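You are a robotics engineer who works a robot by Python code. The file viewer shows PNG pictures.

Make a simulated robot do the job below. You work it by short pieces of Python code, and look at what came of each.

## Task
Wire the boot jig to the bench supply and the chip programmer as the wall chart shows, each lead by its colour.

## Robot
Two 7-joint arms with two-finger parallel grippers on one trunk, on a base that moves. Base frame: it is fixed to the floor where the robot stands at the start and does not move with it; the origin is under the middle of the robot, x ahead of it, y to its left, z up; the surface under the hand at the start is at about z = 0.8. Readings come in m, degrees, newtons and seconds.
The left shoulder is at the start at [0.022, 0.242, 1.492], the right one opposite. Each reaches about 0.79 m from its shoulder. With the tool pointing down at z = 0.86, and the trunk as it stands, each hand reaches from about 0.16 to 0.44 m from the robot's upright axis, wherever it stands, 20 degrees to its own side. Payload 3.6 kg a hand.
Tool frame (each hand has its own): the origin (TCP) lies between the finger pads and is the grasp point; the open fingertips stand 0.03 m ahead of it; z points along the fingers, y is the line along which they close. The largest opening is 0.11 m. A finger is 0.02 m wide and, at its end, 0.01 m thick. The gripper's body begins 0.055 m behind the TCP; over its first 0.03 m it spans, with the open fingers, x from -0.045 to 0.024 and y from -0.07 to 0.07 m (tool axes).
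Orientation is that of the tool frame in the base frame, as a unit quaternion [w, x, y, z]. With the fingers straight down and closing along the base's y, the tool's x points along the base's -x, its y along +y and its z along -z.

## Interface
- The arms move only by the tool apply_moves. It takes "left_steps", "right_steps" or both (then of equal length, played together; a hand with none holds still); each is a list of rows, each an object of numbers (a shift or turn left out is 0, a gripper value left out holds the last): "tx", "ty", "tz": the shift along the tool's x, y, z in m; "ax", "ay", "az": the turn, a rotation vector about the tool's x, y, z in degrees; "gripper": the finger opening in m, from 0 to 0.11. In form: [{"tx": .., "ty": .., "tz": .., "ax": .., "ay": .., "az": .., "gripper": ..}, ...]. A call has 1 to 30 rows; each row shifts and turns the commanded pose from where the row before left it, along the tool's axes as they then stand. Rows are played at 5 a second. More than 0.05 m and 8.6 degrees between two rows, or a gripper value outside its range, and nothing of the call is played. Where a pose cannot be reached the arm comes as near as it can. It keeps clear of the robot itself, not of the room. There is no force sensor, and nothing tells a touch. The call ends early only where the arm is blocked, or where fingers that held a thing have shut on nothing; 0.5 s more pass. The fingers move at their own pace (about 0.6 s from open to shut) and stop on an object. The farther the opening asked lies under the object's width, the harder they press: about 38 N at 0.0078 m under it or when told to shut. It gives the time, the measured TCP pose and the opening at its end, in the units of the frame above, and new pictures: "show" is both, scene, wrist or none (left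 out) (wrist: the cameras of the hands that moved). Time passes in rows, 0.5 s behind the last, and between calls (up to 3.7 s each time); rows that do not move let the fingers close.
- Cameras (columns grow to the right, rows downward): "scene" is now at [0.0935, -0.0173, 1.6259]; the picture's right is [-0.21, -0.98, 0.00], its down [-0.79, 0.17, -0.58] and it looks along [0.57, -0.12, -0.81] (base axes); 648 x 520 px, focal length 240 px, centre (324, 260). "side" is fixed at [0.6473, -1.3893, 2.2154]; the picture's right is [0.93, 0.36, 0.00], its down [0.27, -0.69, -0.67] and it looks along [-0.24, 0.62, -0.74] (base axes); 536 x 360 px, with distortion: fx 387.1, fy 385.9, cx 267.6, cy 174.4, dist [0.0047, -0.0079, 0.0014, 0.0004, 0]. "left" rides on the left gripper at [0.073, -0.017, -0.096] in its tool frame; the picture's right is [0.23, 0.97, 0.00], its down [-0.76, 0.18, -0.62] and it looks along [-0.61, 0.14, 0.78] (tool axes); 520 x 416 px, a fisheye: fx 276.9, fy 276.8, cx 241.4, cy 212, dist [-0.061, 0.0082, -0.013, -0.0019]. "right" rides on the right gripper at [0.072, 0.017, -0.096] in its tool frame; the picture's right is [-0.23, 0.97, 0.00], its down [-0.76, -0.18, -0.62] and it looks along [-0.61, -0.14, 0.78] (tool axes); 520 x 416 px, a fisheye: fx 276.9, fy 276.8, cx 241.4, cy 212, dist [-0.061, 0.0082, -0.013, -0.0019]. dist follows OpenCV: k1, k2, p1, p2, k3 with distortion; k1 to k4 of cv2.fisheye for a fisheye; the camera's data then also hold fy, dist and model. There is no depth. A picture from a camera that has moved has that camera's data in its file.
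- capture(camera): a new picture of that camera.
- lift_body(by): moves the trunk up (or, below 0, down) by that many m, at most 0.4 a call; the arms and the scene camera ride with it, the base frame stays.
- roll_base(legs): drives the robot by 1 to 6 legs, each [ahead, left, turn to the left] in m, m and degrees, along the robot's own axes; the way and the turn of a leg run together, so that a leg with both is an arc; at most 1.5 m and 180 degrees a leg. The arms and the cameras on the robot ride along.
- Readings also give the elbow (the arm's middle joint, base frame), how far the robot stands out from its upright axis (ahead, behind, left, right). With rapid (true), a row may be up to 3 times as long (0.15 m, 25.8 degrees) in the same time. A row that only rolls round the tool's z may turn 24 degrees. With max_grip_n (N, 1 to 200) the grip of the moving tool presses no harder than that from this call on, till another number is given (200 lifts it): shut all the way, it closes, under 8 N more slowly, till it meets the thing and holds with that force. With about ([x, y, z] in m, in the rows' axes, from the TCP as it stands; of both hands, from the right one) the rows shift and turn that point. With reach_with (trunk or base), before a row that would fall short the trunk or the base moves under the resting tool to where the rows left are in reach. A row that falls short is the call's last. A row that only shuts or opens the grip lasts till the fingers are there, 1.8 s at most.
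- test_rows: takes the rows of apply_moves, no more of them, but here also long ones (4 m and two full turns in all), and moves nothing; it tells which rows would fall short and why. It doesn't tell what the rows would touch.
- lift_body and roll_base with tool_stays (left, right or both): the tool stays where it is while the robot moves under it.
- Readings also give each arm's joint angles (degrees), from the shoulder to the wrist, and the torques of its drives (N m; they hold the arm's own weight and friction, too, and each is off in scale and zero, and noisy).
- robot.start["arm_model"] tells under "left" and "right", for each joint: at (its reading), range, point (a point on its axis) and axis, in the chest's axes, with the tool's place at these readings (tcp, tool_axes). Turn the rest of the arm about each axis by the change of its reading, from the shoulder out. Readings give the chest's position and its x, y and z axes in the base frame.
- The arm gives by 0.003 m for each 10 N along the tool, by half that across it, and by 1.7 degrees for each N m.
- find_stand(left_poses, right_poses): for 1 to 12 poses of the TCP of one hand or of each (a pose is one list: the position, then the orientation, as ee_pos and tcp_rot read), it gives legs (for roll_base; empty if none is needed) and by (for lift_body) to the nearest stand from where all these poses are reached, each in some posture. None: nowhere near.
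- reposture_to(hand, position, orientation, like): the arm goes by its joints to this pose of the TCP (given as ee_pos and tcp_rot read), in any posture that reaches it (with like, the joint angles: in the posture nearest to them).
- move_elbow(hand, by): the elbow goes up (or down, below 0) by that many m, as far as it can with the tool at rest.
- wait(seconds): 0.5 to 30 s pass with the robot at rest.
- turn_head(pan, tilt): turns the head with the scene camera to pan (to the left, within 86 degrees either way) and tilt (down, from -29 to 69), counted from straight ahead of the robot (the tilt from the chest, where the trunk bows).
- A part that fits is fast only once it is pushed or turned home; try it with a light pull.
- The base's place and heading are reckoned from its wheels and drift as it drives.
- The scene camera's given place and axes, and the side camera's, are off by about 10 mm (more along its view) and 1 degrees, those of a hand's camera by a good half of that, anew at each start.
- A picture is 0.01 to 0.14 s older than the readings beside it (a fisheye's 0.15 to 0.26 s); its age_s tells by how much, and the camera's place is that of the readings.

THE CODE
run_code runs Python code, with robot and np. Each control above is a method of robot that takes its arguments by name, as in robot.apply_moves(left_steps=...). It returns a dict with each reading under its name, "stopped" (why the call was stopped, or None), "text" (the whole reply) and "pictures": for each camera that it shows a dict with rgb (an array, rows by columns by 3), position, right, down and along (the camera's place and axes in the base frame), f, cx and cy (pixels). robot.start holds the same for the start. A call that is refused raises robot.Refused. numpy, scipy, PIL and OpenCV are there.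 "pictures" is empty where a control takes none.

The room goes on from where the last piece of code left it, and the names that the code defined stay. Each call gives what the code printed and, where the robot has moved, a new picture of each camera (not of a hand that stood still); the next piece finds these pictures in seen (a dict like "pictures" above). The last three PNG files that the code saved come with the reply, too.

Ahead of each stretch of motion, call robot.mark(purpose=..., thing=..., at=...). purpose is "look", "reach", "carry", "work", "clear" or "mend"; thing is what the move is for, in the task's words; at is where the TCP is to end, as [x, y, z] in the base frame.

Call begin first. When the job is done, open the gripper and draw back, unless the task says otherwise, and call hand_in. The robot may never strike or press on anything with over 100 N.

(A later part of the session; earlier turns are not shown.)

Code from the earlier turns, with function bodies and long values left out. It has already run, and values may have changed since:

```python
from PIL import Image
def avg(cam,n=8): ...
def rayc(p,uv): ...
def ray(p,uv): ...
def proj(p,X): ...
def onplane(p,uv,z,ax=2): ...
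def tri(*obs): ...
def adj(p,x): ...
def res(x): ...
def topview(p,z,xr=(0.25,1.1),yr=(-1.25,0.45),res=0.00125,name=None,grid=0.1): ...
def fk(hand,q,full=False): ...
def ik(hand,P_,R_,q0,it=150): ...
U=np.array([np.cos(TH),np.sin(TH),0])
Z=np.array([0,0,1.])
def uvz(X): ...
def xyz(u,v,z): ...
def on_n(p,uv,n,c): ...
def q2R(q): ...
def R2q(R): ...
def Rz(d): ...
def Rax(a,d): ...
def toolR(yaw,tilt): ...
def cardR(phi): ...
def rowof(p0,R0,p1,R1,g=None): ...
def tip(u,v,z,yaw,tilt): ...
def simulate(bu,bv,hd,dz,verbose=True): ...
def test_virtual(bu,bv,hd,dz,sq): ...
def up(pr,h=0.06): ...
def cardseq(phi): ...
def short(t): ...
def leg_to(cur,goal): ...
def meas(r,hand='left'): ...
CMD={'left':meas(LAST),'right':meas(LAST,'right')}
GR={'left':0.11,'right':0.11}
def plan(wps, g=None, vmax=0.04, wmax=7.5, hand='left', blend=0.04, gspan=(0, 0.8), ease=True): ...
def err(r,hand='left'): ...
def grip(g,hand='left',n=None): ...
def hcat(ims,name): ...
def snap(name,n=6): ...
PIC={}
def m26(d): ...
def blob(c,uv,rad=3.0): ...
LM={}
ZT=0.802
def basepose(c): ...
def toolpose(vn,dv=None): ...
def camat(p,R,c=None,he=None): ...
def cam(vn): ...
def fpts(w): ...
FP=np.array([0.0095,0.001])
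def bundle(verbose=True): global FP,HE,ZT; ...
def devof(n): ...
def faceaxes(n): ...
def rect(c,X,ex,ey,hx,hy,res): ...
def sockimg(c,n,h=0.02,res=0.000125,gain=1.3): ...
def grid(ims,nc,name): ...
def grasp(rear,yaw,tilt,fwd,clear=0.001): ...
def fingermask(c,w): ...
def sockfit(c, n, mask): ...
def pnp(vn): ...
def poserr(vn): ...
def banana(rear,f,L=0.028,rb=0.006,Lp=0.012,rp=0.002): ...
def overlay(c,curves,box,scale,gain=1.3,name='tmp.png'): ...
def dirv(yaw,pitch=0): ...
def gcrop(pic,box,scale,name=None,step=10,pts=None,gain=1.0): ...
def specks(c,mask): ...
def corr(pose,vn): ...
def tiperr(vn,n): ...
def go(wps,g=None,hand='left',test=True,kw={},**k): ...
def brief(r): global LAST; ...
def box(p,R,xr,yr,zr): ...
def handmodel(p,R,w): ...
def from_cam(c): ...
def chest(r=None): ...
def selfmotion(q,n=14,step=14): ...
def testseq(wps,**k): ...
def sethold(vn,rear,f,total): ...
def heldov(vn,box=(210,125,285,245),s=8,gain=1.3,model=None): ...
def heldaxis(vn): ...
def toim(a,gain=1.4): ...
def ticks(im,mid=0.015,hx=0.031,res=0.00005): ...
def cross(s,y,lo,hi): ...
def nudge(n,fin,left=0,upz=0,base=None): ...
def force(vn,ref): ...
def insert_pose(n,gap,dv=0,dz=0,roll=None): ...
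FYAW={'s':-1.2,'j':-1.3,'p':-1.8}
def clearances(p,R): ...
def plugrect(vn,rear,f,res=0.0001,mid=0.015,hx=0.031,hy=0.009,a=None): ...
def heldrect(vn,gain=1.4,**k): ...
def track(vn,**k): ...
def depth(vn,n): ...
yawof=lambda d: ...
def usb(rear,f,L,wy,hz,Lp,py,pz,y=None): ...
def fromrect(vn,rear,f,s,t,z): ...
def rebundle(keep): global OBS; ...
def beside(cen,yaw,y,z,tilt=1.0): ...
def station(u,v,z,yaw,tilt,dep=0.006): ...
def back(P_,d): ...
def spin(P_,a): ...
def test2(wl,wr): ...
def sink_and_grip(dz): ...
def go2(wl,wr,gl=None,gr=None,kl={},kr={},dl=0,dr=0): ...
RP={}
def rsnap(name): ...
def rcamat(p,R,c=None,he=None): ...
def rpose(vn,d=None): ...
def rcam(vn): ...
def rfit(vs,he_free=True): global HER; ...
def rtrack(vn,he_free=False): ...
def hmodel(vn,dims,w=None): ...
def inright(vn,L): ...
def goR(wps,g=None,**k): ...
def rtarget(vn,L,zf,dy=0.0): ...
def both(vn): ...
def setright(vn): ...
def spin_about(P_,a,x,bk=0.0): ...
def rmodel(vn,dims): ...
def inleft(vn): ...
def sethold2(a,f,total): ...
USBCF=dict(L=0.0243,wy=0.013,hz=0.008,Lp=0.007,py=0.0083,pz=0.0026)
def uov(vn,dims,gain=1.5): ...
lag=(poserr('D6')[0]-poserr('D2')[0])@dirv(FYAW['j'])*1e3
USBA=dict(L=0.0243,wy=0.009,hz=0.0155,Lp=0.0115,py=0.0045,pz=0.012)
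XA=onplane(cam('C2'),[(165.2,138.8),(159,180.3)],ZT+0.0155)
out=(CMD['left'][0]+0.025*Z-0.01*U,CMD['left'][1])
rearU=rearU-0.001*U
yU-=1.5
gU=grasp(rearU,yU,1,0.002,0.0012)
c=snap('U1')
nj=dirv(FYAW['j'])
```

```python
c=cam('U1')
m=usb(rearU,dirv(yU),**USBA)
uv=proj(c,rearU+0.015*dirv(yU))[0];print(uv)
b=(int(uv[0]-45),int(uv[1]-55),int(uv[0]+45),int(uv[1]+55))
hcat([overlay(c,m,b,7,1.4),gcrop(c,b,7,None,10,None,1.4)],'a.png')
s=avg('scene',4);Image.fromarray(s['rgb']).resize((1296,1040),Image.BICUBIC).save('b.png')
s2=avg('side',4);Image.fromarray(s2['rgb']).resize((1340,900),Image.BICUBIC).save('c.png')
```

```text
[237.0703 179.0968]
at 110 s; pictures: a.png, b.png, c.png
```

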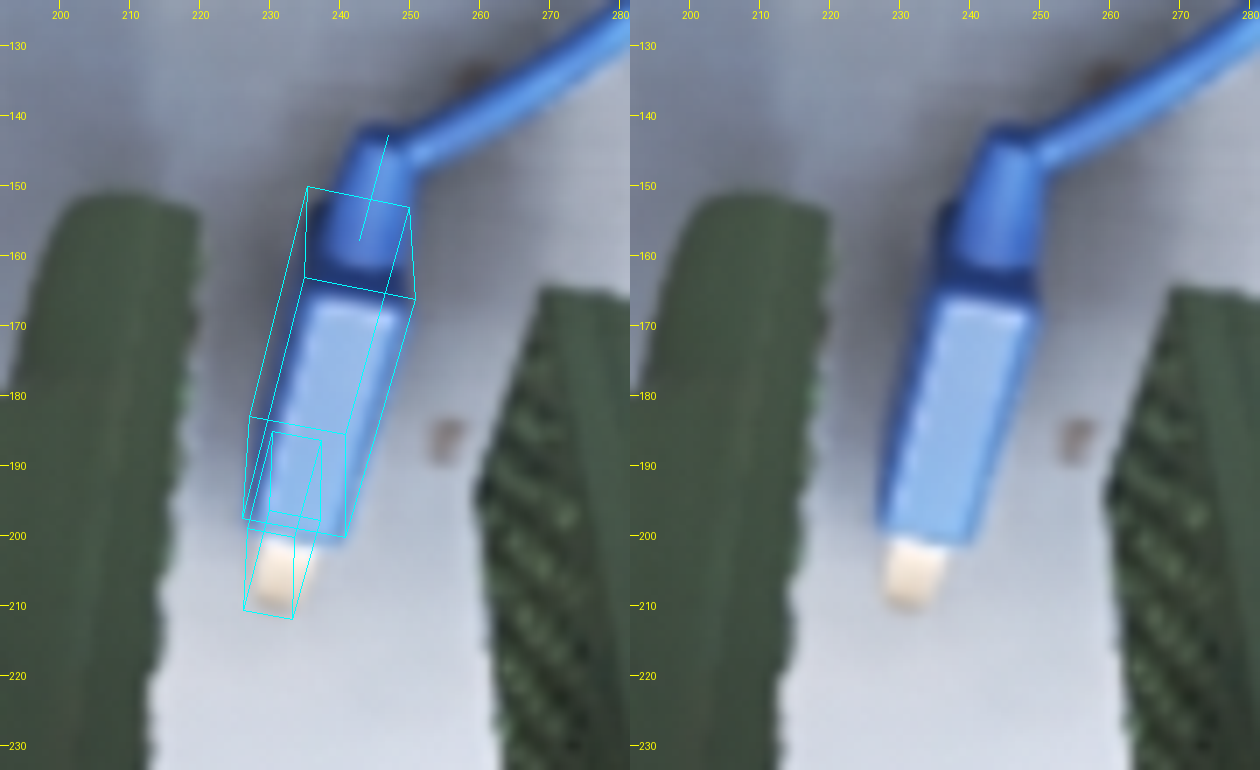

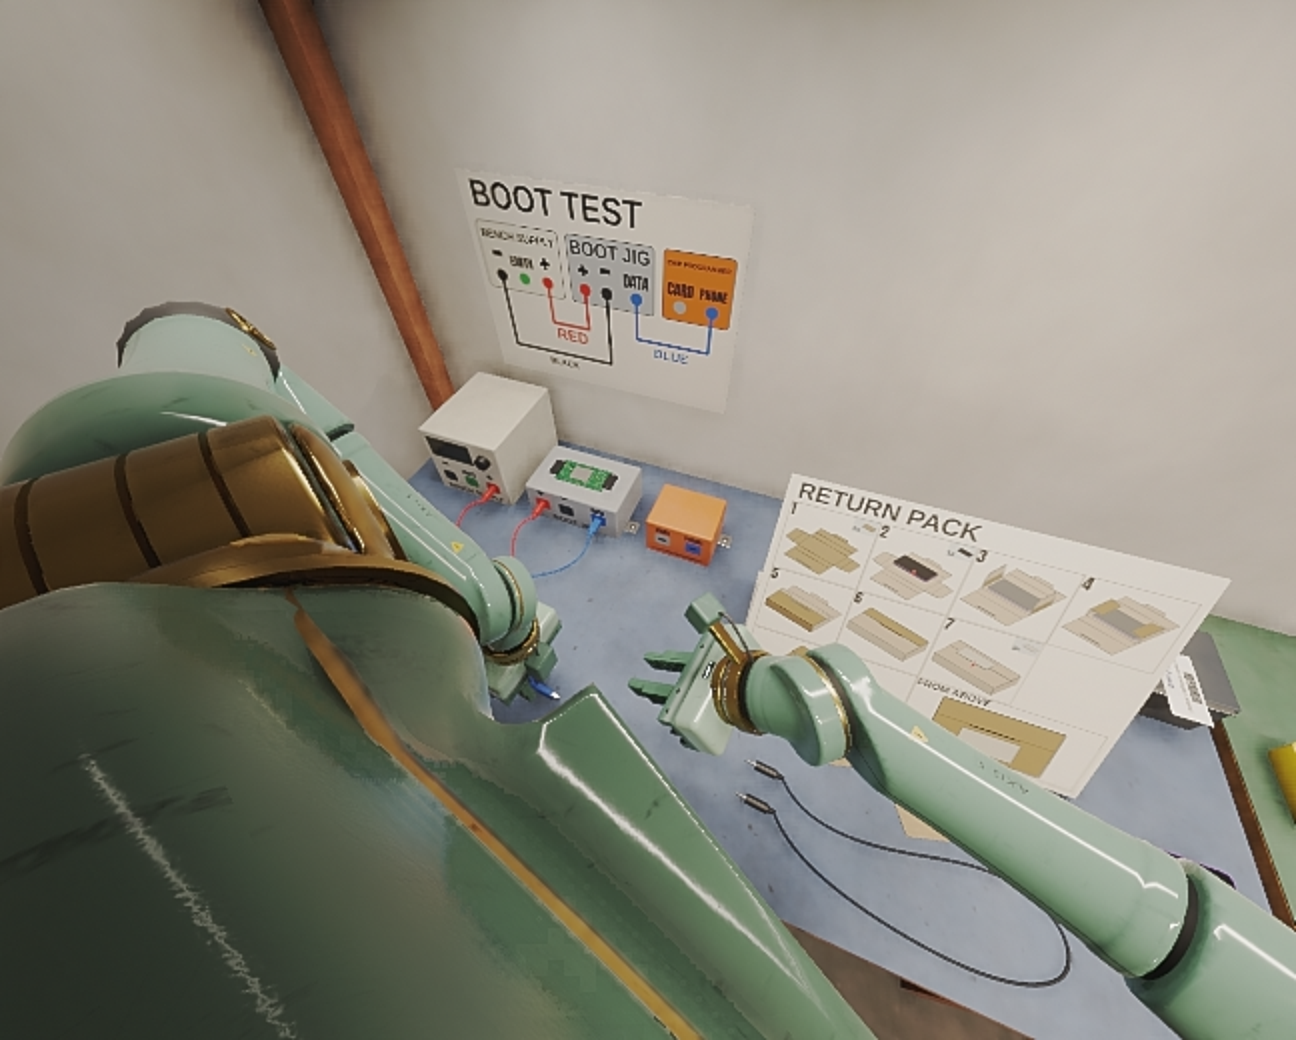

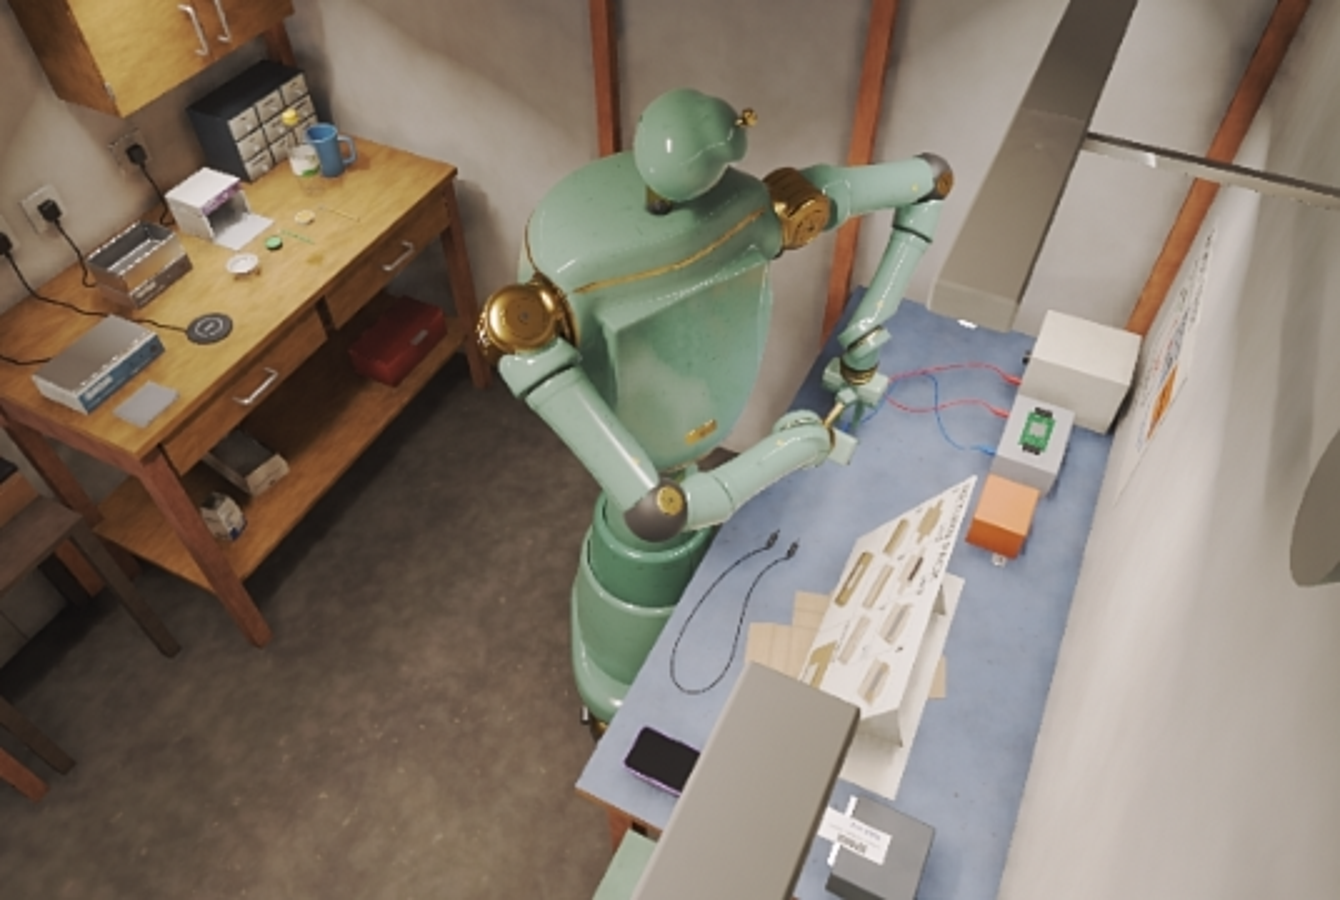

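```python
ims=[]
for vn in ['st1','st2','st3','D1','D9']:
    c=cam(vn);c['name']=vn
    uv=proj(c,LM['phone'])[0];print(vn,uv,np.linalg.norm(c['position']-LM['phone']))
    ims.append(sockimg(c,'phone'))
grid(ims,3,'a.png')
print(USBA, globals().get('USBC'))
for vn in ['atC','gripC','H1','H2','H3','H4','H5','H6','D1','D2','D3','D4','D5']:
    print(vn,PIC[vn]['r']['left_width'],PIC[vn]['r']['right_width'],np.round(uvz(toolpose(vn)[0]),4),np.round(poserr(vn)[0]*1e3,1))
```

```text
st1 [223.8921 139.9266] 0.31989272432512683
st2 [ 23.6674 140.8603] 0.3698252105142643
st3 [ 57.3279 121.7766] 0.4261162342809205
D1 [ 13.3172 200.0804] 0.22453585725012176
D9 [  4.6797 176.9515] 0.21551477666879998
{'L': 0.0243, 'wy': 0.009, 'hz': 0.0155, 'Lp': 0.0115, 'py': 0.0045, 'pz': 0.012} {'L': 0.0243, 'wy': 0.008, 'hz': 0.013, 'Lp': 0.007, 'py': 0.0026, 'pz': 0.0083}
atC 0.0178 0.1098 [ 0.5438 -0.0546  0.8334] [-2.2 -0.2  3.6]
gripC 0.0071 0.1098 [ 0.5436 -0.0541  0.8295] [-2.4  0.3  1.7]
H1 0.0071 0.0218 [ 0.5448 -0.1185  0.9019] [-3.   0.9  2. ]
H2 0.0071 0.0218 [ 0.5449 -0.1186  0.9019] [-2.9  0.8  2. ]
H3 0.0071 0.007 [ 0.545  -0.1186  0.9018] [-2.7  0.9  2. ]
H4 0.0259 0.007 [ 0.5447 -0.1188  0.902 ] [-3.   0.6  2.2]
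H5 0.0119 0.007 [ 0.545  -0.1188  0.9017] [-2.7  0.6  1.9]
H6 0.0119 0.024 [ 0.545  -0.1186  0.9016] [-2.7  0.8  1.7]
D1 0.0119 0.024 [ 0.7449 -0.0255  0.8634] [-2.2 -2.   1.1]
D2 0.0119 0.024 [ 0.7599 -0.0228  0.862 ] [-1.7 -1.3  0.7]
D3 0.0119 0.024 [ 0.765  -0.0235  0.8624] [-4.6 -0.9  1. ]
D4 0.0119 0.024 [ 0.768  -0.0235  0.8624] [-5.6 -0.8  1.1]
D5 0.0119 0.024 [ 0.7695 -0.0236  0.8625] [-9.6 -0.4  1.2]
at 110 s; pictures: a.png
```

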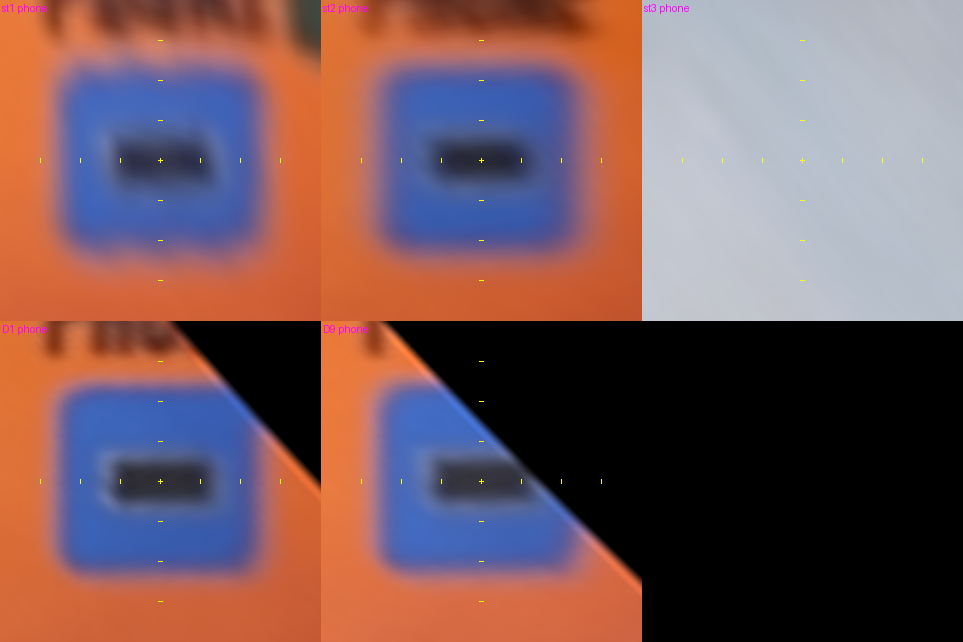

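```python
gU=grasp(rearU+0.0004*dirv(yU),yU+1,1,0.002,0.0012)
P=up(corr(gU,'U1'),-0.0012)
robot.mark(purpose='reach',thing='blue lead, large plug',at=[float(x) for x in P[0]])
go([P],vmax=.012)
snap('atU');track('atU')
p,R=toolpose('atU');print('tip height mm',(p+0.03*R[:,2]-ZT)[2]*1e3,'rear in tool',R.T@(rearU-p)*1e3)
c=cam('atU');uv=proj(c,rearU+0.015*dirv(yU))[0]
b=(int(uv[0]-45),int(uv[1]-60),int(uv[0]+45),int(uv[1]+55))
hcat([overlay(c,usb(rearU,dirv(yU),**USBA),b,7,1.4),gcrop(c,b,7,None,10,None,1.4)],'a.png')
```

```text
t 110.8 stopped None w 0.0237 q [-2.7, 79.1, -64.1, 124.1, 41.3, -55.8, 15.9] tau [3.26, 8.46, 1.36, 1.58, 0.25, 0.01, 0.14] elbow [0.53 0.15 1.23]
  rows 4 tcp uvz [ 0.515  -0.0539  0.8304] err mm/deg [-1.1415  0.5267  1.8358] [-0.3224  0.0253 -0.341 ]
atU tracked 19 ['card', 'phone']
tip height mm 0.5539744615222775 rear in tool [ 2.709   1.34   22.7561]
at 111 s; pictures: scene, left, side, a.png
```

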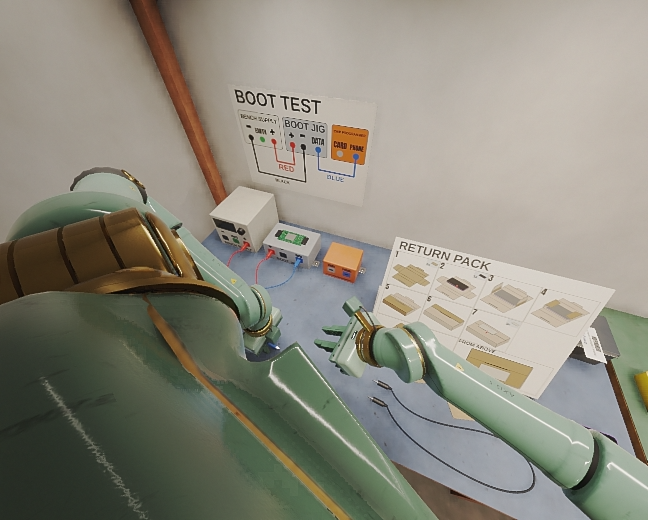

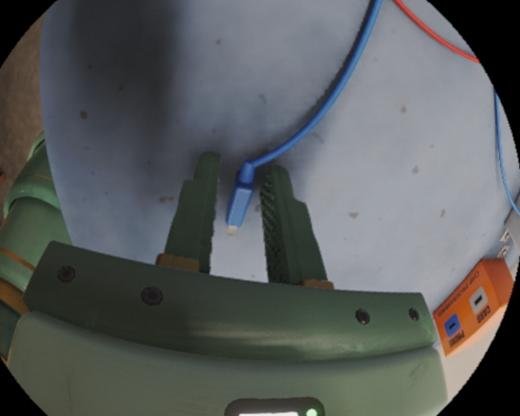

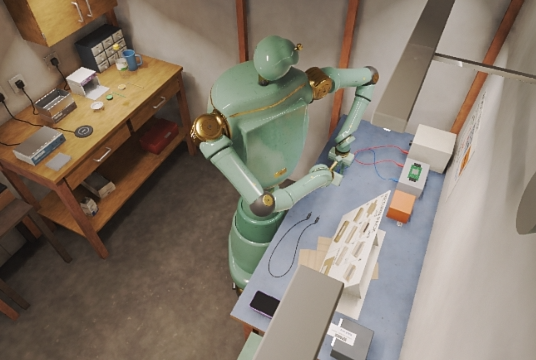

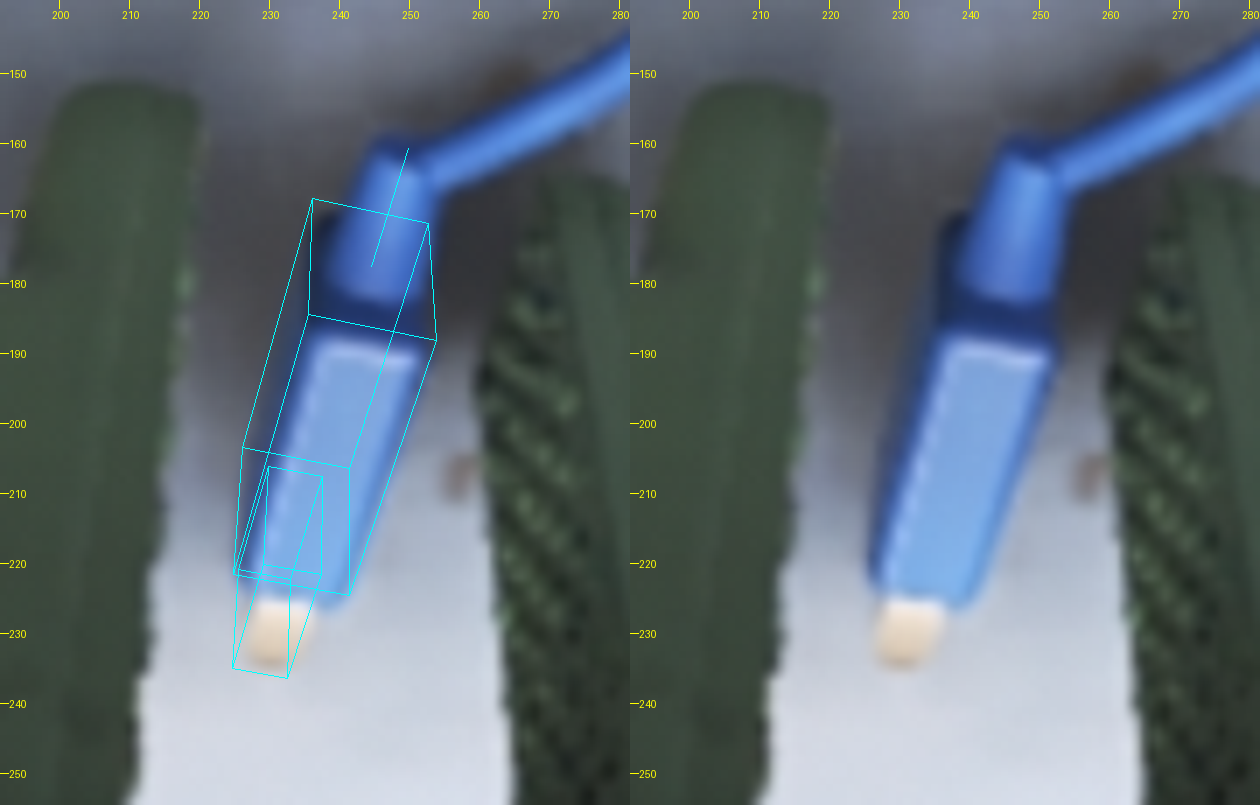

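```python
grip(0)
snap('gripU');track('gripU')
USBA=dict(L=0.0243,wy=0.009,hz=0.0163,Lp=0.011,py=0.0045,pz=0.012)
rearU2=rearU+0.0004*dirv(yU)+0.0004*Z
sethold('gripU',rearU2,dirv(yU),USBA['L']+USBA['Lp'])
hcat([uov('gripU',USBA),gcrop(PIC['gripU'],(212,150,268,255),9,None,10,None,1.5)],'a.png')
```

```text
t 111.4 stopped None w 0.0079 q [-2.5, 78.9, -64.0, 124.1, 41.6, -56.1, 15.9] tau [2.83, 8.66, 1.42, 1.88, 0.18, 0.06, 0.17] elbow [0.53 0.15 1.23]
  err [-1.9471  0.558   1.6358] [-0.3224  0.0253 -0.341 ]
gripU tracked 21 ['card', 'phone']
in hand before centring [0.0031 0.0008 0.0218] [-0.9998 -0.0131  0.0159]
at 111 s; pictures: scene, left, side, a.png
```

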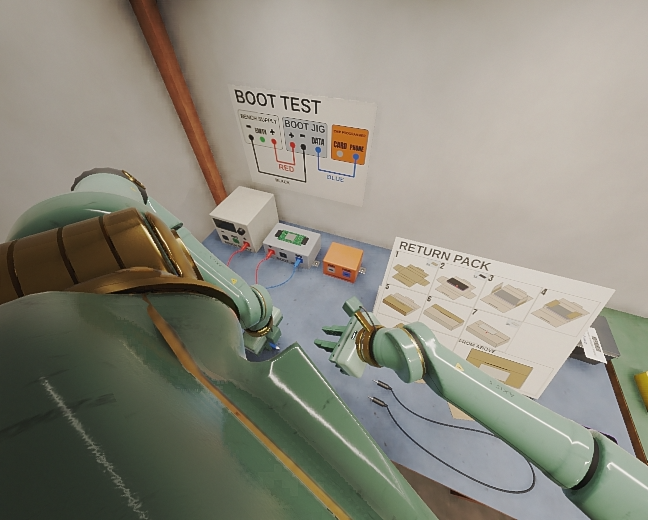

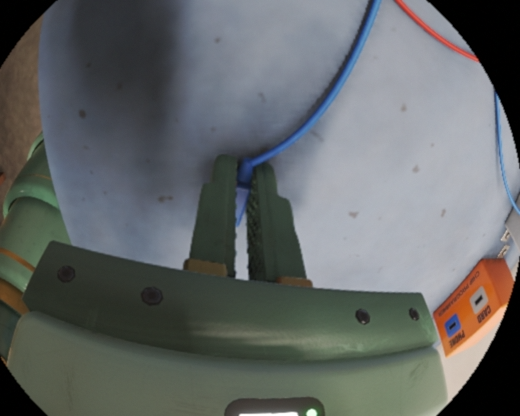

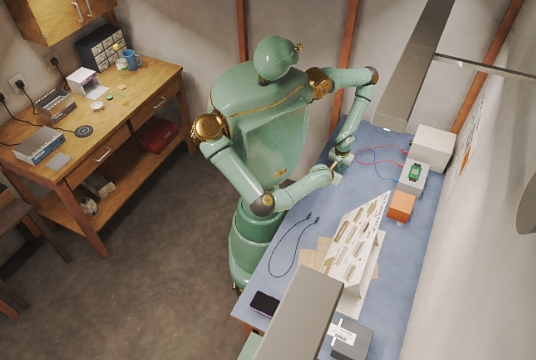

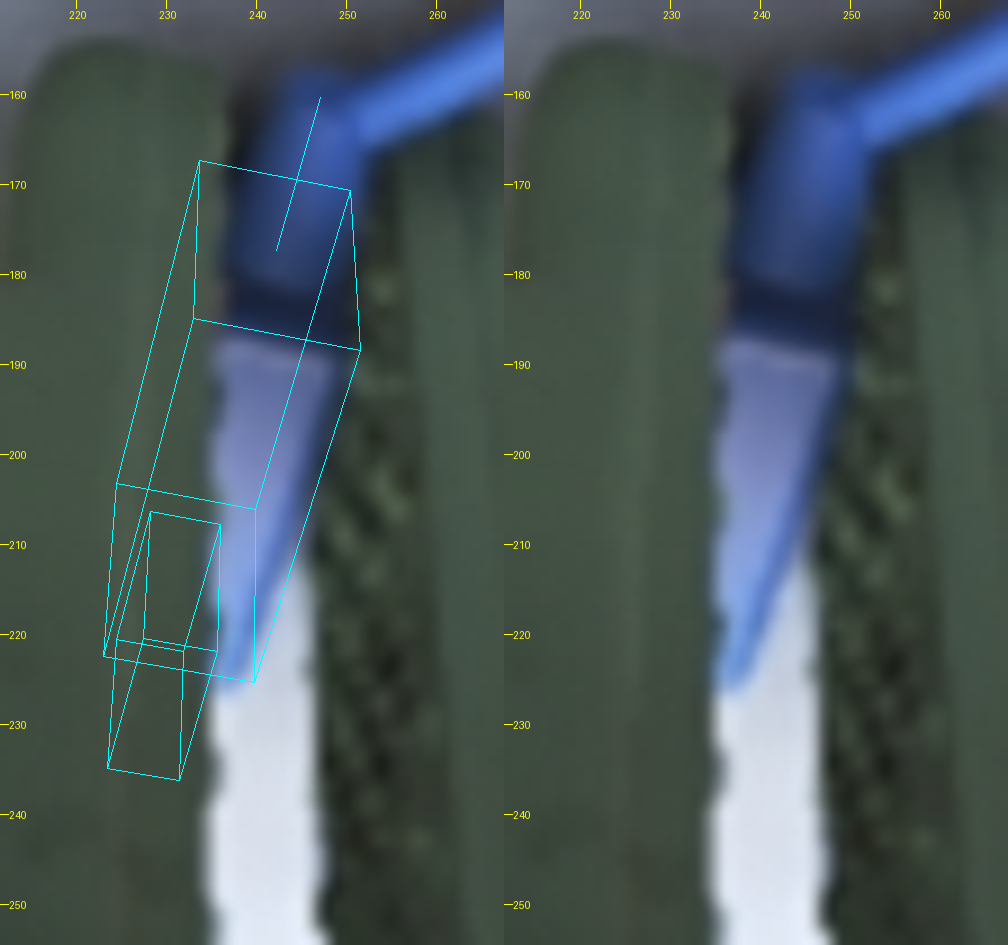

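```python
SL,SR=station(.545,-.135,.882,-100,42)
print(SL[0]-PIC['H2']['cmd'][0], RP['H2']['cmd'][0]-SR[0])
Tprev=RP['H2']['cmd']
Rpre=back((Tprev[0]-0.0015*SL[1][:,2],Tprev[1]),0.028)
robot.mark(purpose='carry',thing='blue lead, large plug',at=[float(x) for x in SL[0]])
go2([up(CMD['left'],.03),SL],[Rpre],kl=dict(vmax=.015,wmax=5,blend=.015),kr=dict(vmax=.012),dr=7)
both('J1');inright('J1',USBA['L'])
c=rcam('J1');rear,f=heldaxis('J1');uv=proj(c,rear+0.02*f)[0];b=(int(uv[0]-45),int(uv[1]-50),int(uv[0]+45),int(uv[1]+50))
hcat([overlay(c,hmodel('J1',USBA),b,7,1.3),gcrop(c,b,7,None,10,None,1.3)],'a.png')
hcat([uov('J1',USBA),gcrop(PIC['J1'],(212,150,268,255),9,None,10,None,1.5)],'b.png')
```

```text
[0. 0. 0.] [-0.0029  0.0004  0.0016]
t 114.7 stopped None w 0.0079 q [-0.4, 90.1, -64.1, 118.7, 163.2, -13.4, -127.5] tau [4.22, 9.87, 2.15, 0.9, 0.23, -0.5, 0.2] elbow [0.54 0.16 1.29]
  rows 13 L err [-1.4984  1.0154  2.2645] [-0.2884  0.1624 -0.1247] R err [ 0.8567  0.2064 -1.7379] [-0.037   0.169   0.0948] 0.024 [56.0, -10.6, -103.1, 78.8, -118.0, 38.2, -33.2]
J1 tracked 16 ['phone']
R J1 9 [0.2 0.4 0.1 0.2 0.1 0.2 0.1 0.3 0.2] [-0.2 -1.5  0. ] [-0.02 -0.06 -0.2 ]
body front in right tool mm [ 1.1423 -0.6508 49.1571] axis [-0.0068  0.0018 -1.    ] left y [-0.0055  1.      0.0018]
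at 115 s; pictures: scene, right, left, side, a.png, b.png
```

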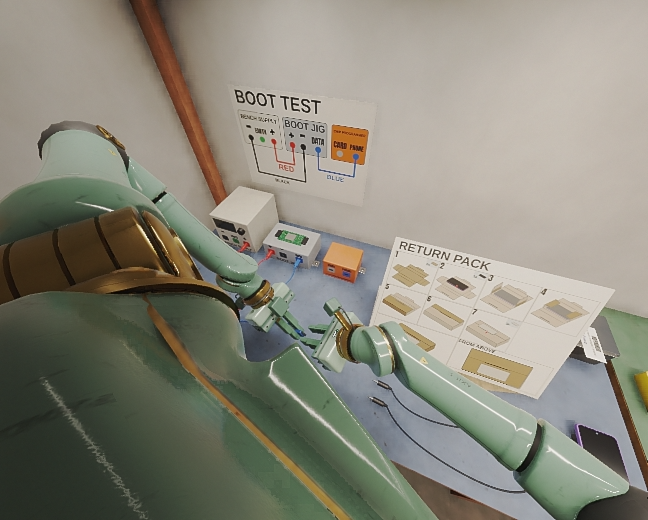

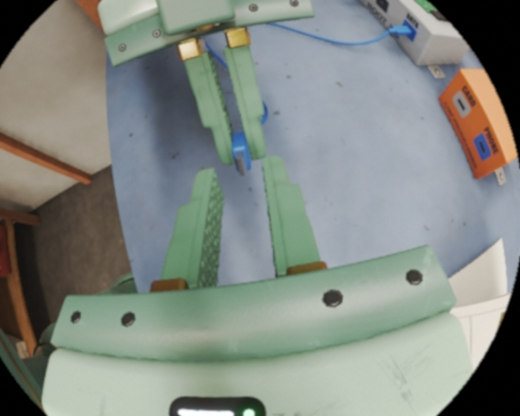

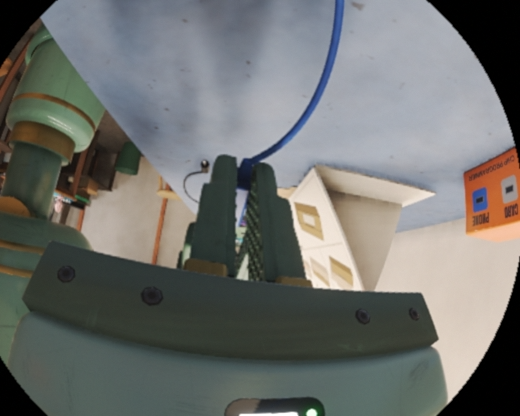

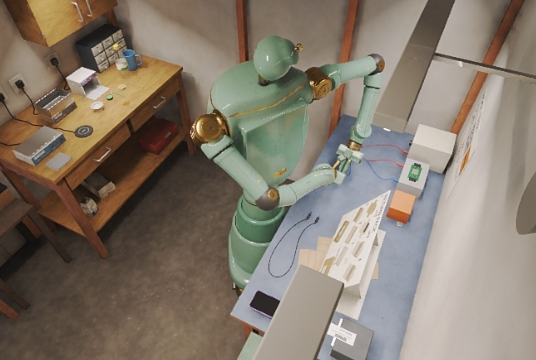

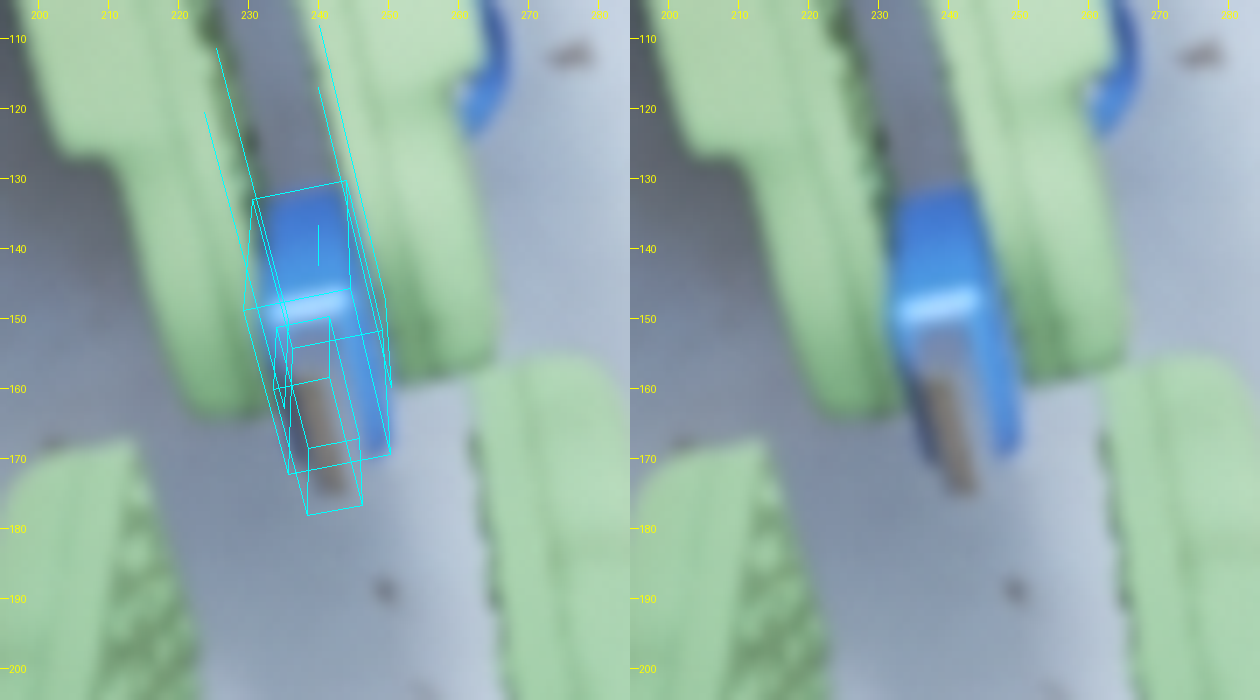

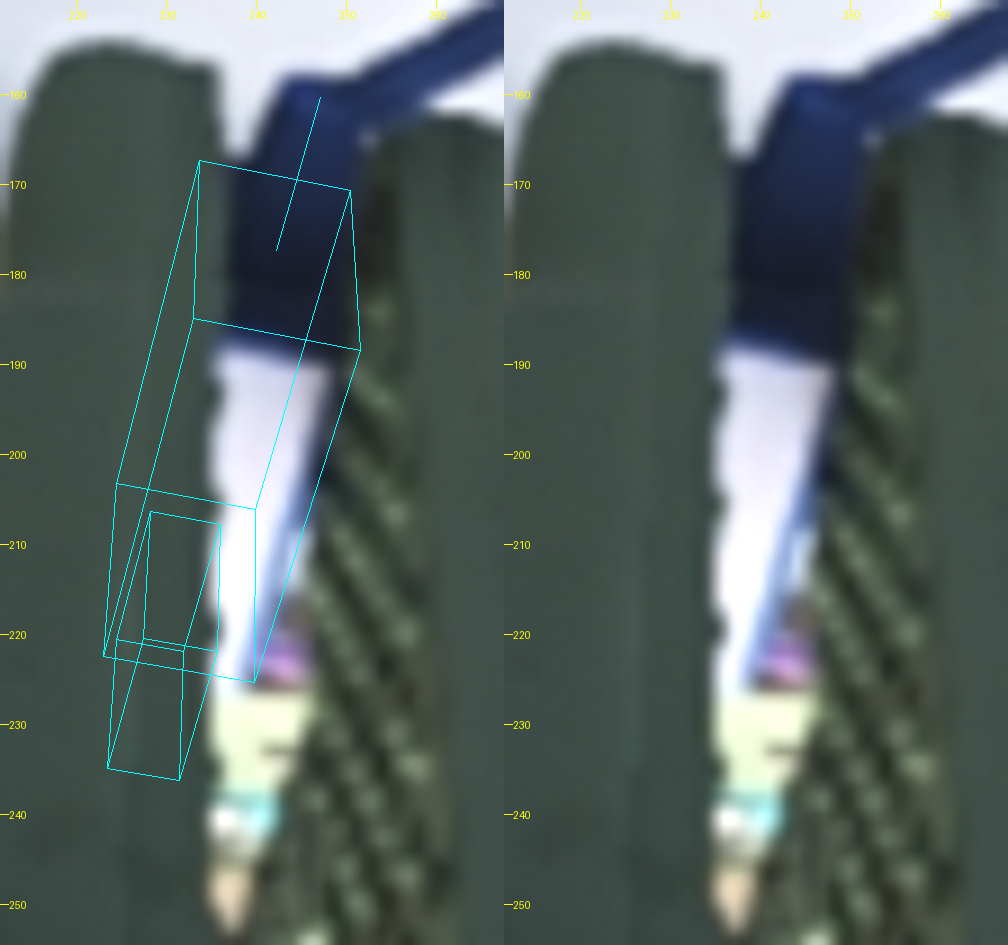

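```python
print(FP)
T1=rtarget('J1',USBA['L'],0.0213,-0.0003)
robot.mark(purpose='reach',thing='blue lead, large plug',at=[float(x) for x in T1[0]])
goR([back(T1,.016),T1],vmax=.012)
both('J2');inright('J2',USBA['L'])
c=rcam('J2');rear,f=heldaxis('J2');uv=proj(c,rear+0.02*f)[0];b=(int(uv[0]-45),int(uv[1]-50),int(uv[0]+45),int(uv[1]+50))
hcat([overlay(c,hmodel('J2',USBA),b,7,1.3),gcrop(c,b,7,None,10,None,1.3)],'a.png')
```

```text
[0.0096 0.001 ]
t 116.1 stopped None w 0.0079 q [-0.4, 90.1, -64.1, 118.6, 162.9, -13.5, -127.2] tau [4.0, 10.18, 1.99, 1.22, 0.33, -0.47, 0.14] elbow [0.54 0.15 1.29]
  rows 5 tcp uvz [ 0.5365 -0.1632  0.9127] err mm/deg [ 0.5561  1.4436 -1.5525] [-0.1038  0.1362  0.1466]
  R 0.024 [52.8, -14.7, -103.8, 71.3, -114.9, 36.3, -37.8] [11.12, -8.97, 5.68, 4.2, 0.0, -0.51, 0.32]
J2 tracked 19 ['phone']
R J2 7 [0.2 0.4 0.1 0.2 0.1 0.2 0.1] [-0.6 -2.5  0.4] [ 0.   -0.01 -0.16]
body front in right tool mm [ 0.9769  0.6809 21.6657] axis [ 0.0019  0.0017 -1.    ] left y [-0.0051  1.      0.0017]
at 116 s; pictures: scene, right, side, a.png
```

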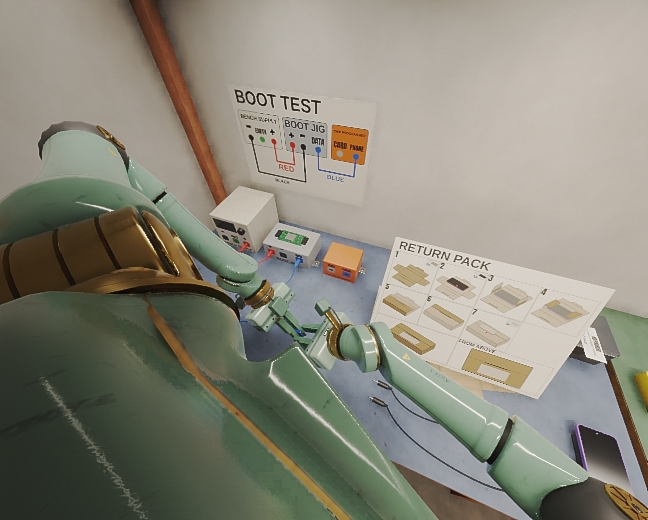

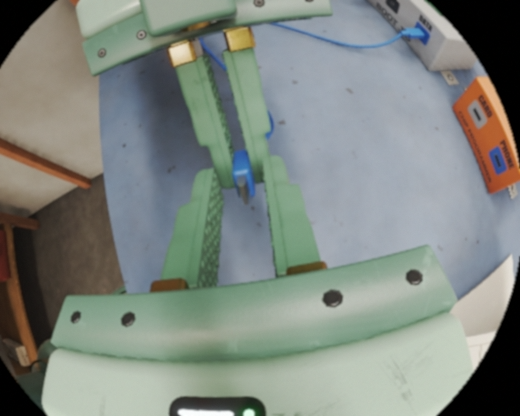

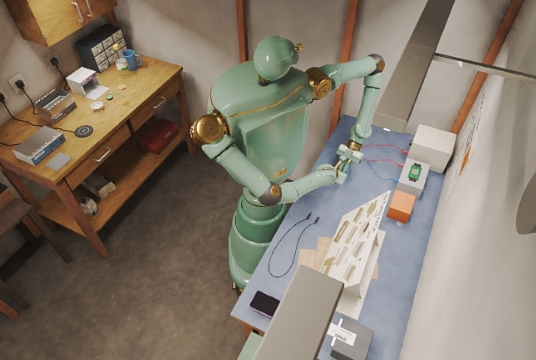

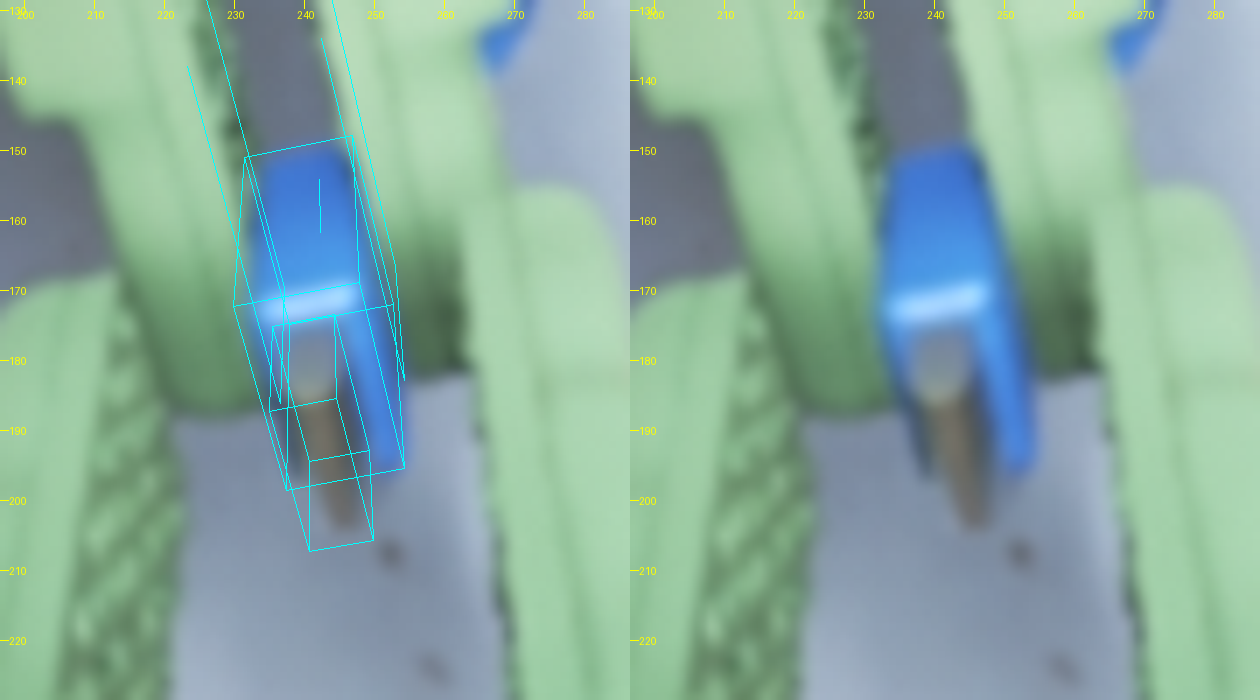

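```python
r=grip(0,'right');print(r['right_width'])
both('J3');inright('J3',USBA['L'])
RH=setright('J3');print(RH)
c=rcam('J3');rear,f=heldaxis('J3');uv=proj(c,rear+0.02*f)[0];b=(int(uv[0]-45),int(uv[1]-50),int(uv[0]+45),int(uv[1]+50))
hcat([overlay(c,rmodel('J3',USBA),b,7,1.3),gcrop(c,b,7,None,10,None,1.3)],'a.png')
hcat([gcrop(PIC['H3'],(200,100,330,260),5,None,10,None,1.5),gcrop(PIC['J3'],(200,100,330,260),5,None,10,None,1.5)],'b.png')
```

```text
t 116.7 stopped None w 0.0079 q [-0.4, 90.1, -64.1, 118.6, 162.9, -13.6, -127.3] tau [4.5, 11.14, 3.02, 0.95, 0.27, -0.1, 0.24] elbow [0.54 0.15 1.29]
  err [ 1.1397  0.49   -3.1525] [-0.2126  0.1009  0.0453]
0.0078
J3 tracked 18 ['phone']
R J3 8 [0.1 0.4 0.2 0.2 0.1 0.1 0.1 0.3] [-0.7 -1.1  0. ] [-0.04 -0.07 -0.15]
body front in right tool mm [ 0.7665 -0.2681 20.7261] axis [ 0.0006  0.0047 -1.    ] left y [-0.0066  1.      0.0047]
{'rear': array([0.0008, 0.    , 0.045 ]), 'f': array([ 0.0006,  0.    , -1.    ])}
at 117 s; pictures: scene, right, side, a.png, b.png
```

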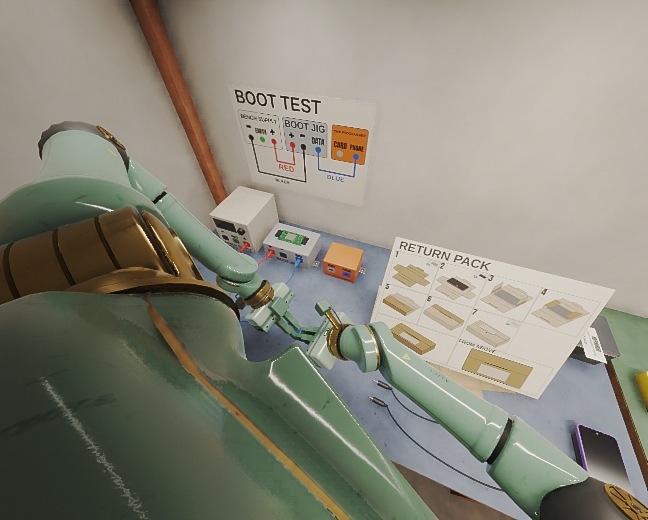

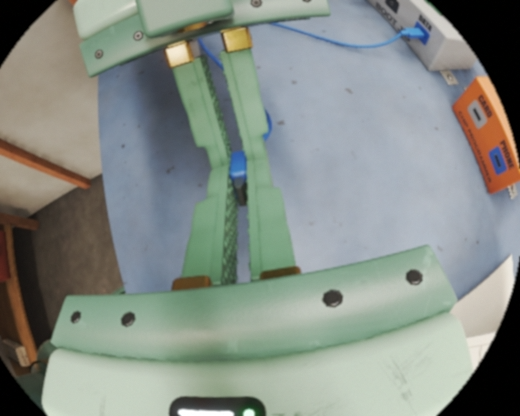

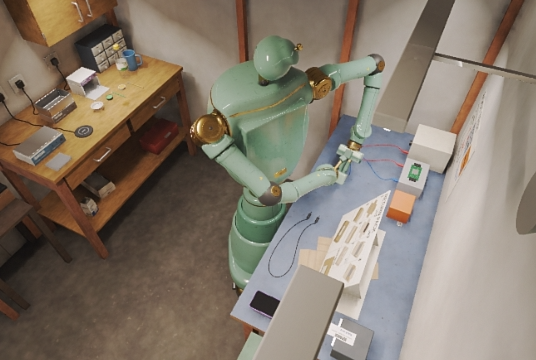

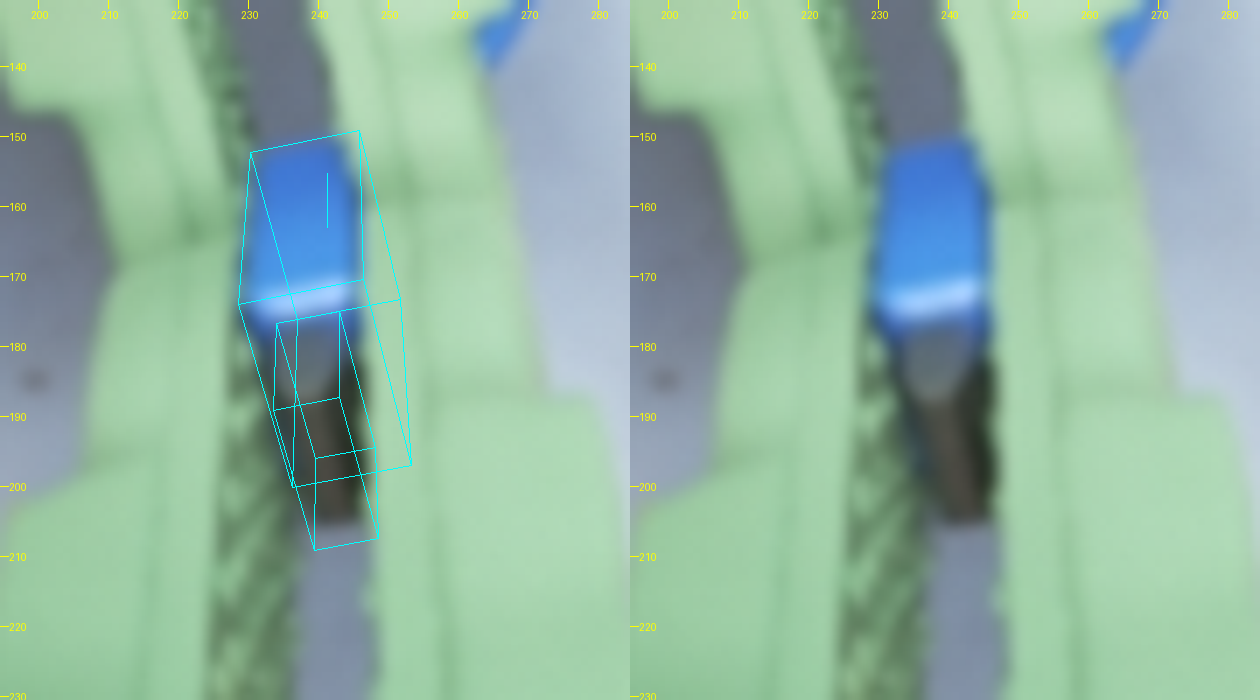

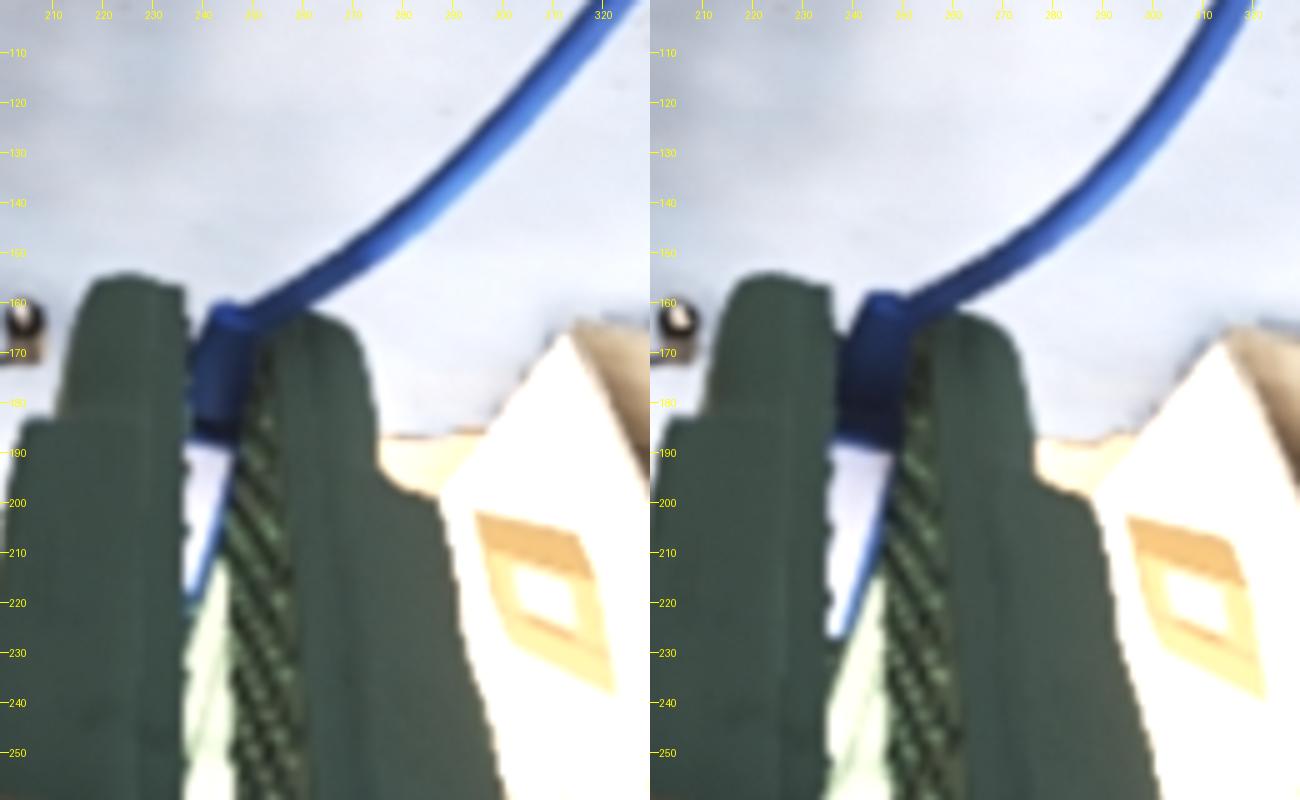

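```python
W=[spin_about(CMD['right'],a,RH['rear'][0],bk) for a,bk in ((45,.0012),(90,.0012))]
robot.mark(purpose='work',thing='blue lead, large plug (turn flat)',at=[float(x) for x in W[-1][0]])
grip(0.028)
goR(W,wmax=8.3,blend=.001)
both('J4');a,f=inleft('J4')
c=cam('J4');b=(195,140,285,250)
hcat([overlay(c,rmodel('J4',USBA),b,7,1.3),gcrop(c,b,7,None,10,None,1.3)],'a.png')
c=rcam('J4');b=(195,130,285,230)
hcat([overlay(c,rmodel('J4',USBA),b,7,1.3),gcrop(c,b,7,None,10,None,1.3)],'b.png')
```

```text
t 117.3 stopped None w 0.0275 q [-0.4, 90.0, -64.1, 118.8, 162.0, -12.9, -126.9] tau [3.57, 10.34, 1.88, 1.41, 0.27, -0.34, 0.15] elbow [0.54 0.15 1.29]
  err [-1.5127  0.0105  1.3645] [-0.1493 -0.1115 -0.3747]
t 120.4 stopped None w 0.0275 q [-0.4, 90.0, -64.1, 118.8, 161.9, -12.8, -126.9] tau [3.61, 10.09, 1.83, 1.02, 0.25, -0.41, 0.21] elbow [0.54 0.15 1.29]
  rows 13 tcp uvz [ 0.5369 -0.1627  0.9151] err mm/deg [ 1.7359  2.1452 -0.5064] [-0.185  -0.0055 -0.1617]
  R 0.0078 [38.8, -13.3, -86.9, 71.9, -132.7, 52.3, 39.8] [9.56, -10.65, 4.26, 6.0, 0.09, -0.35, 0.33]
J4 tracked 16 ['phone']
R J4 13 [0.2 0.2 0.2 0.5 0.5 0.1 0.4 0.3 0.4 0.7 0.2 0.1 0.2] [-1.8 -0.6  0. ] [-0.1   0.07 -0.04]
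rear in left mm [ 2.1887 -0.8828 19.7075] axis [-0.9999  0.001   0.0125] thin dir [ 0.0125 -0.0006  0.9999]
at 120 s; pictures: scene, right, left, side, a.png, b.png
```

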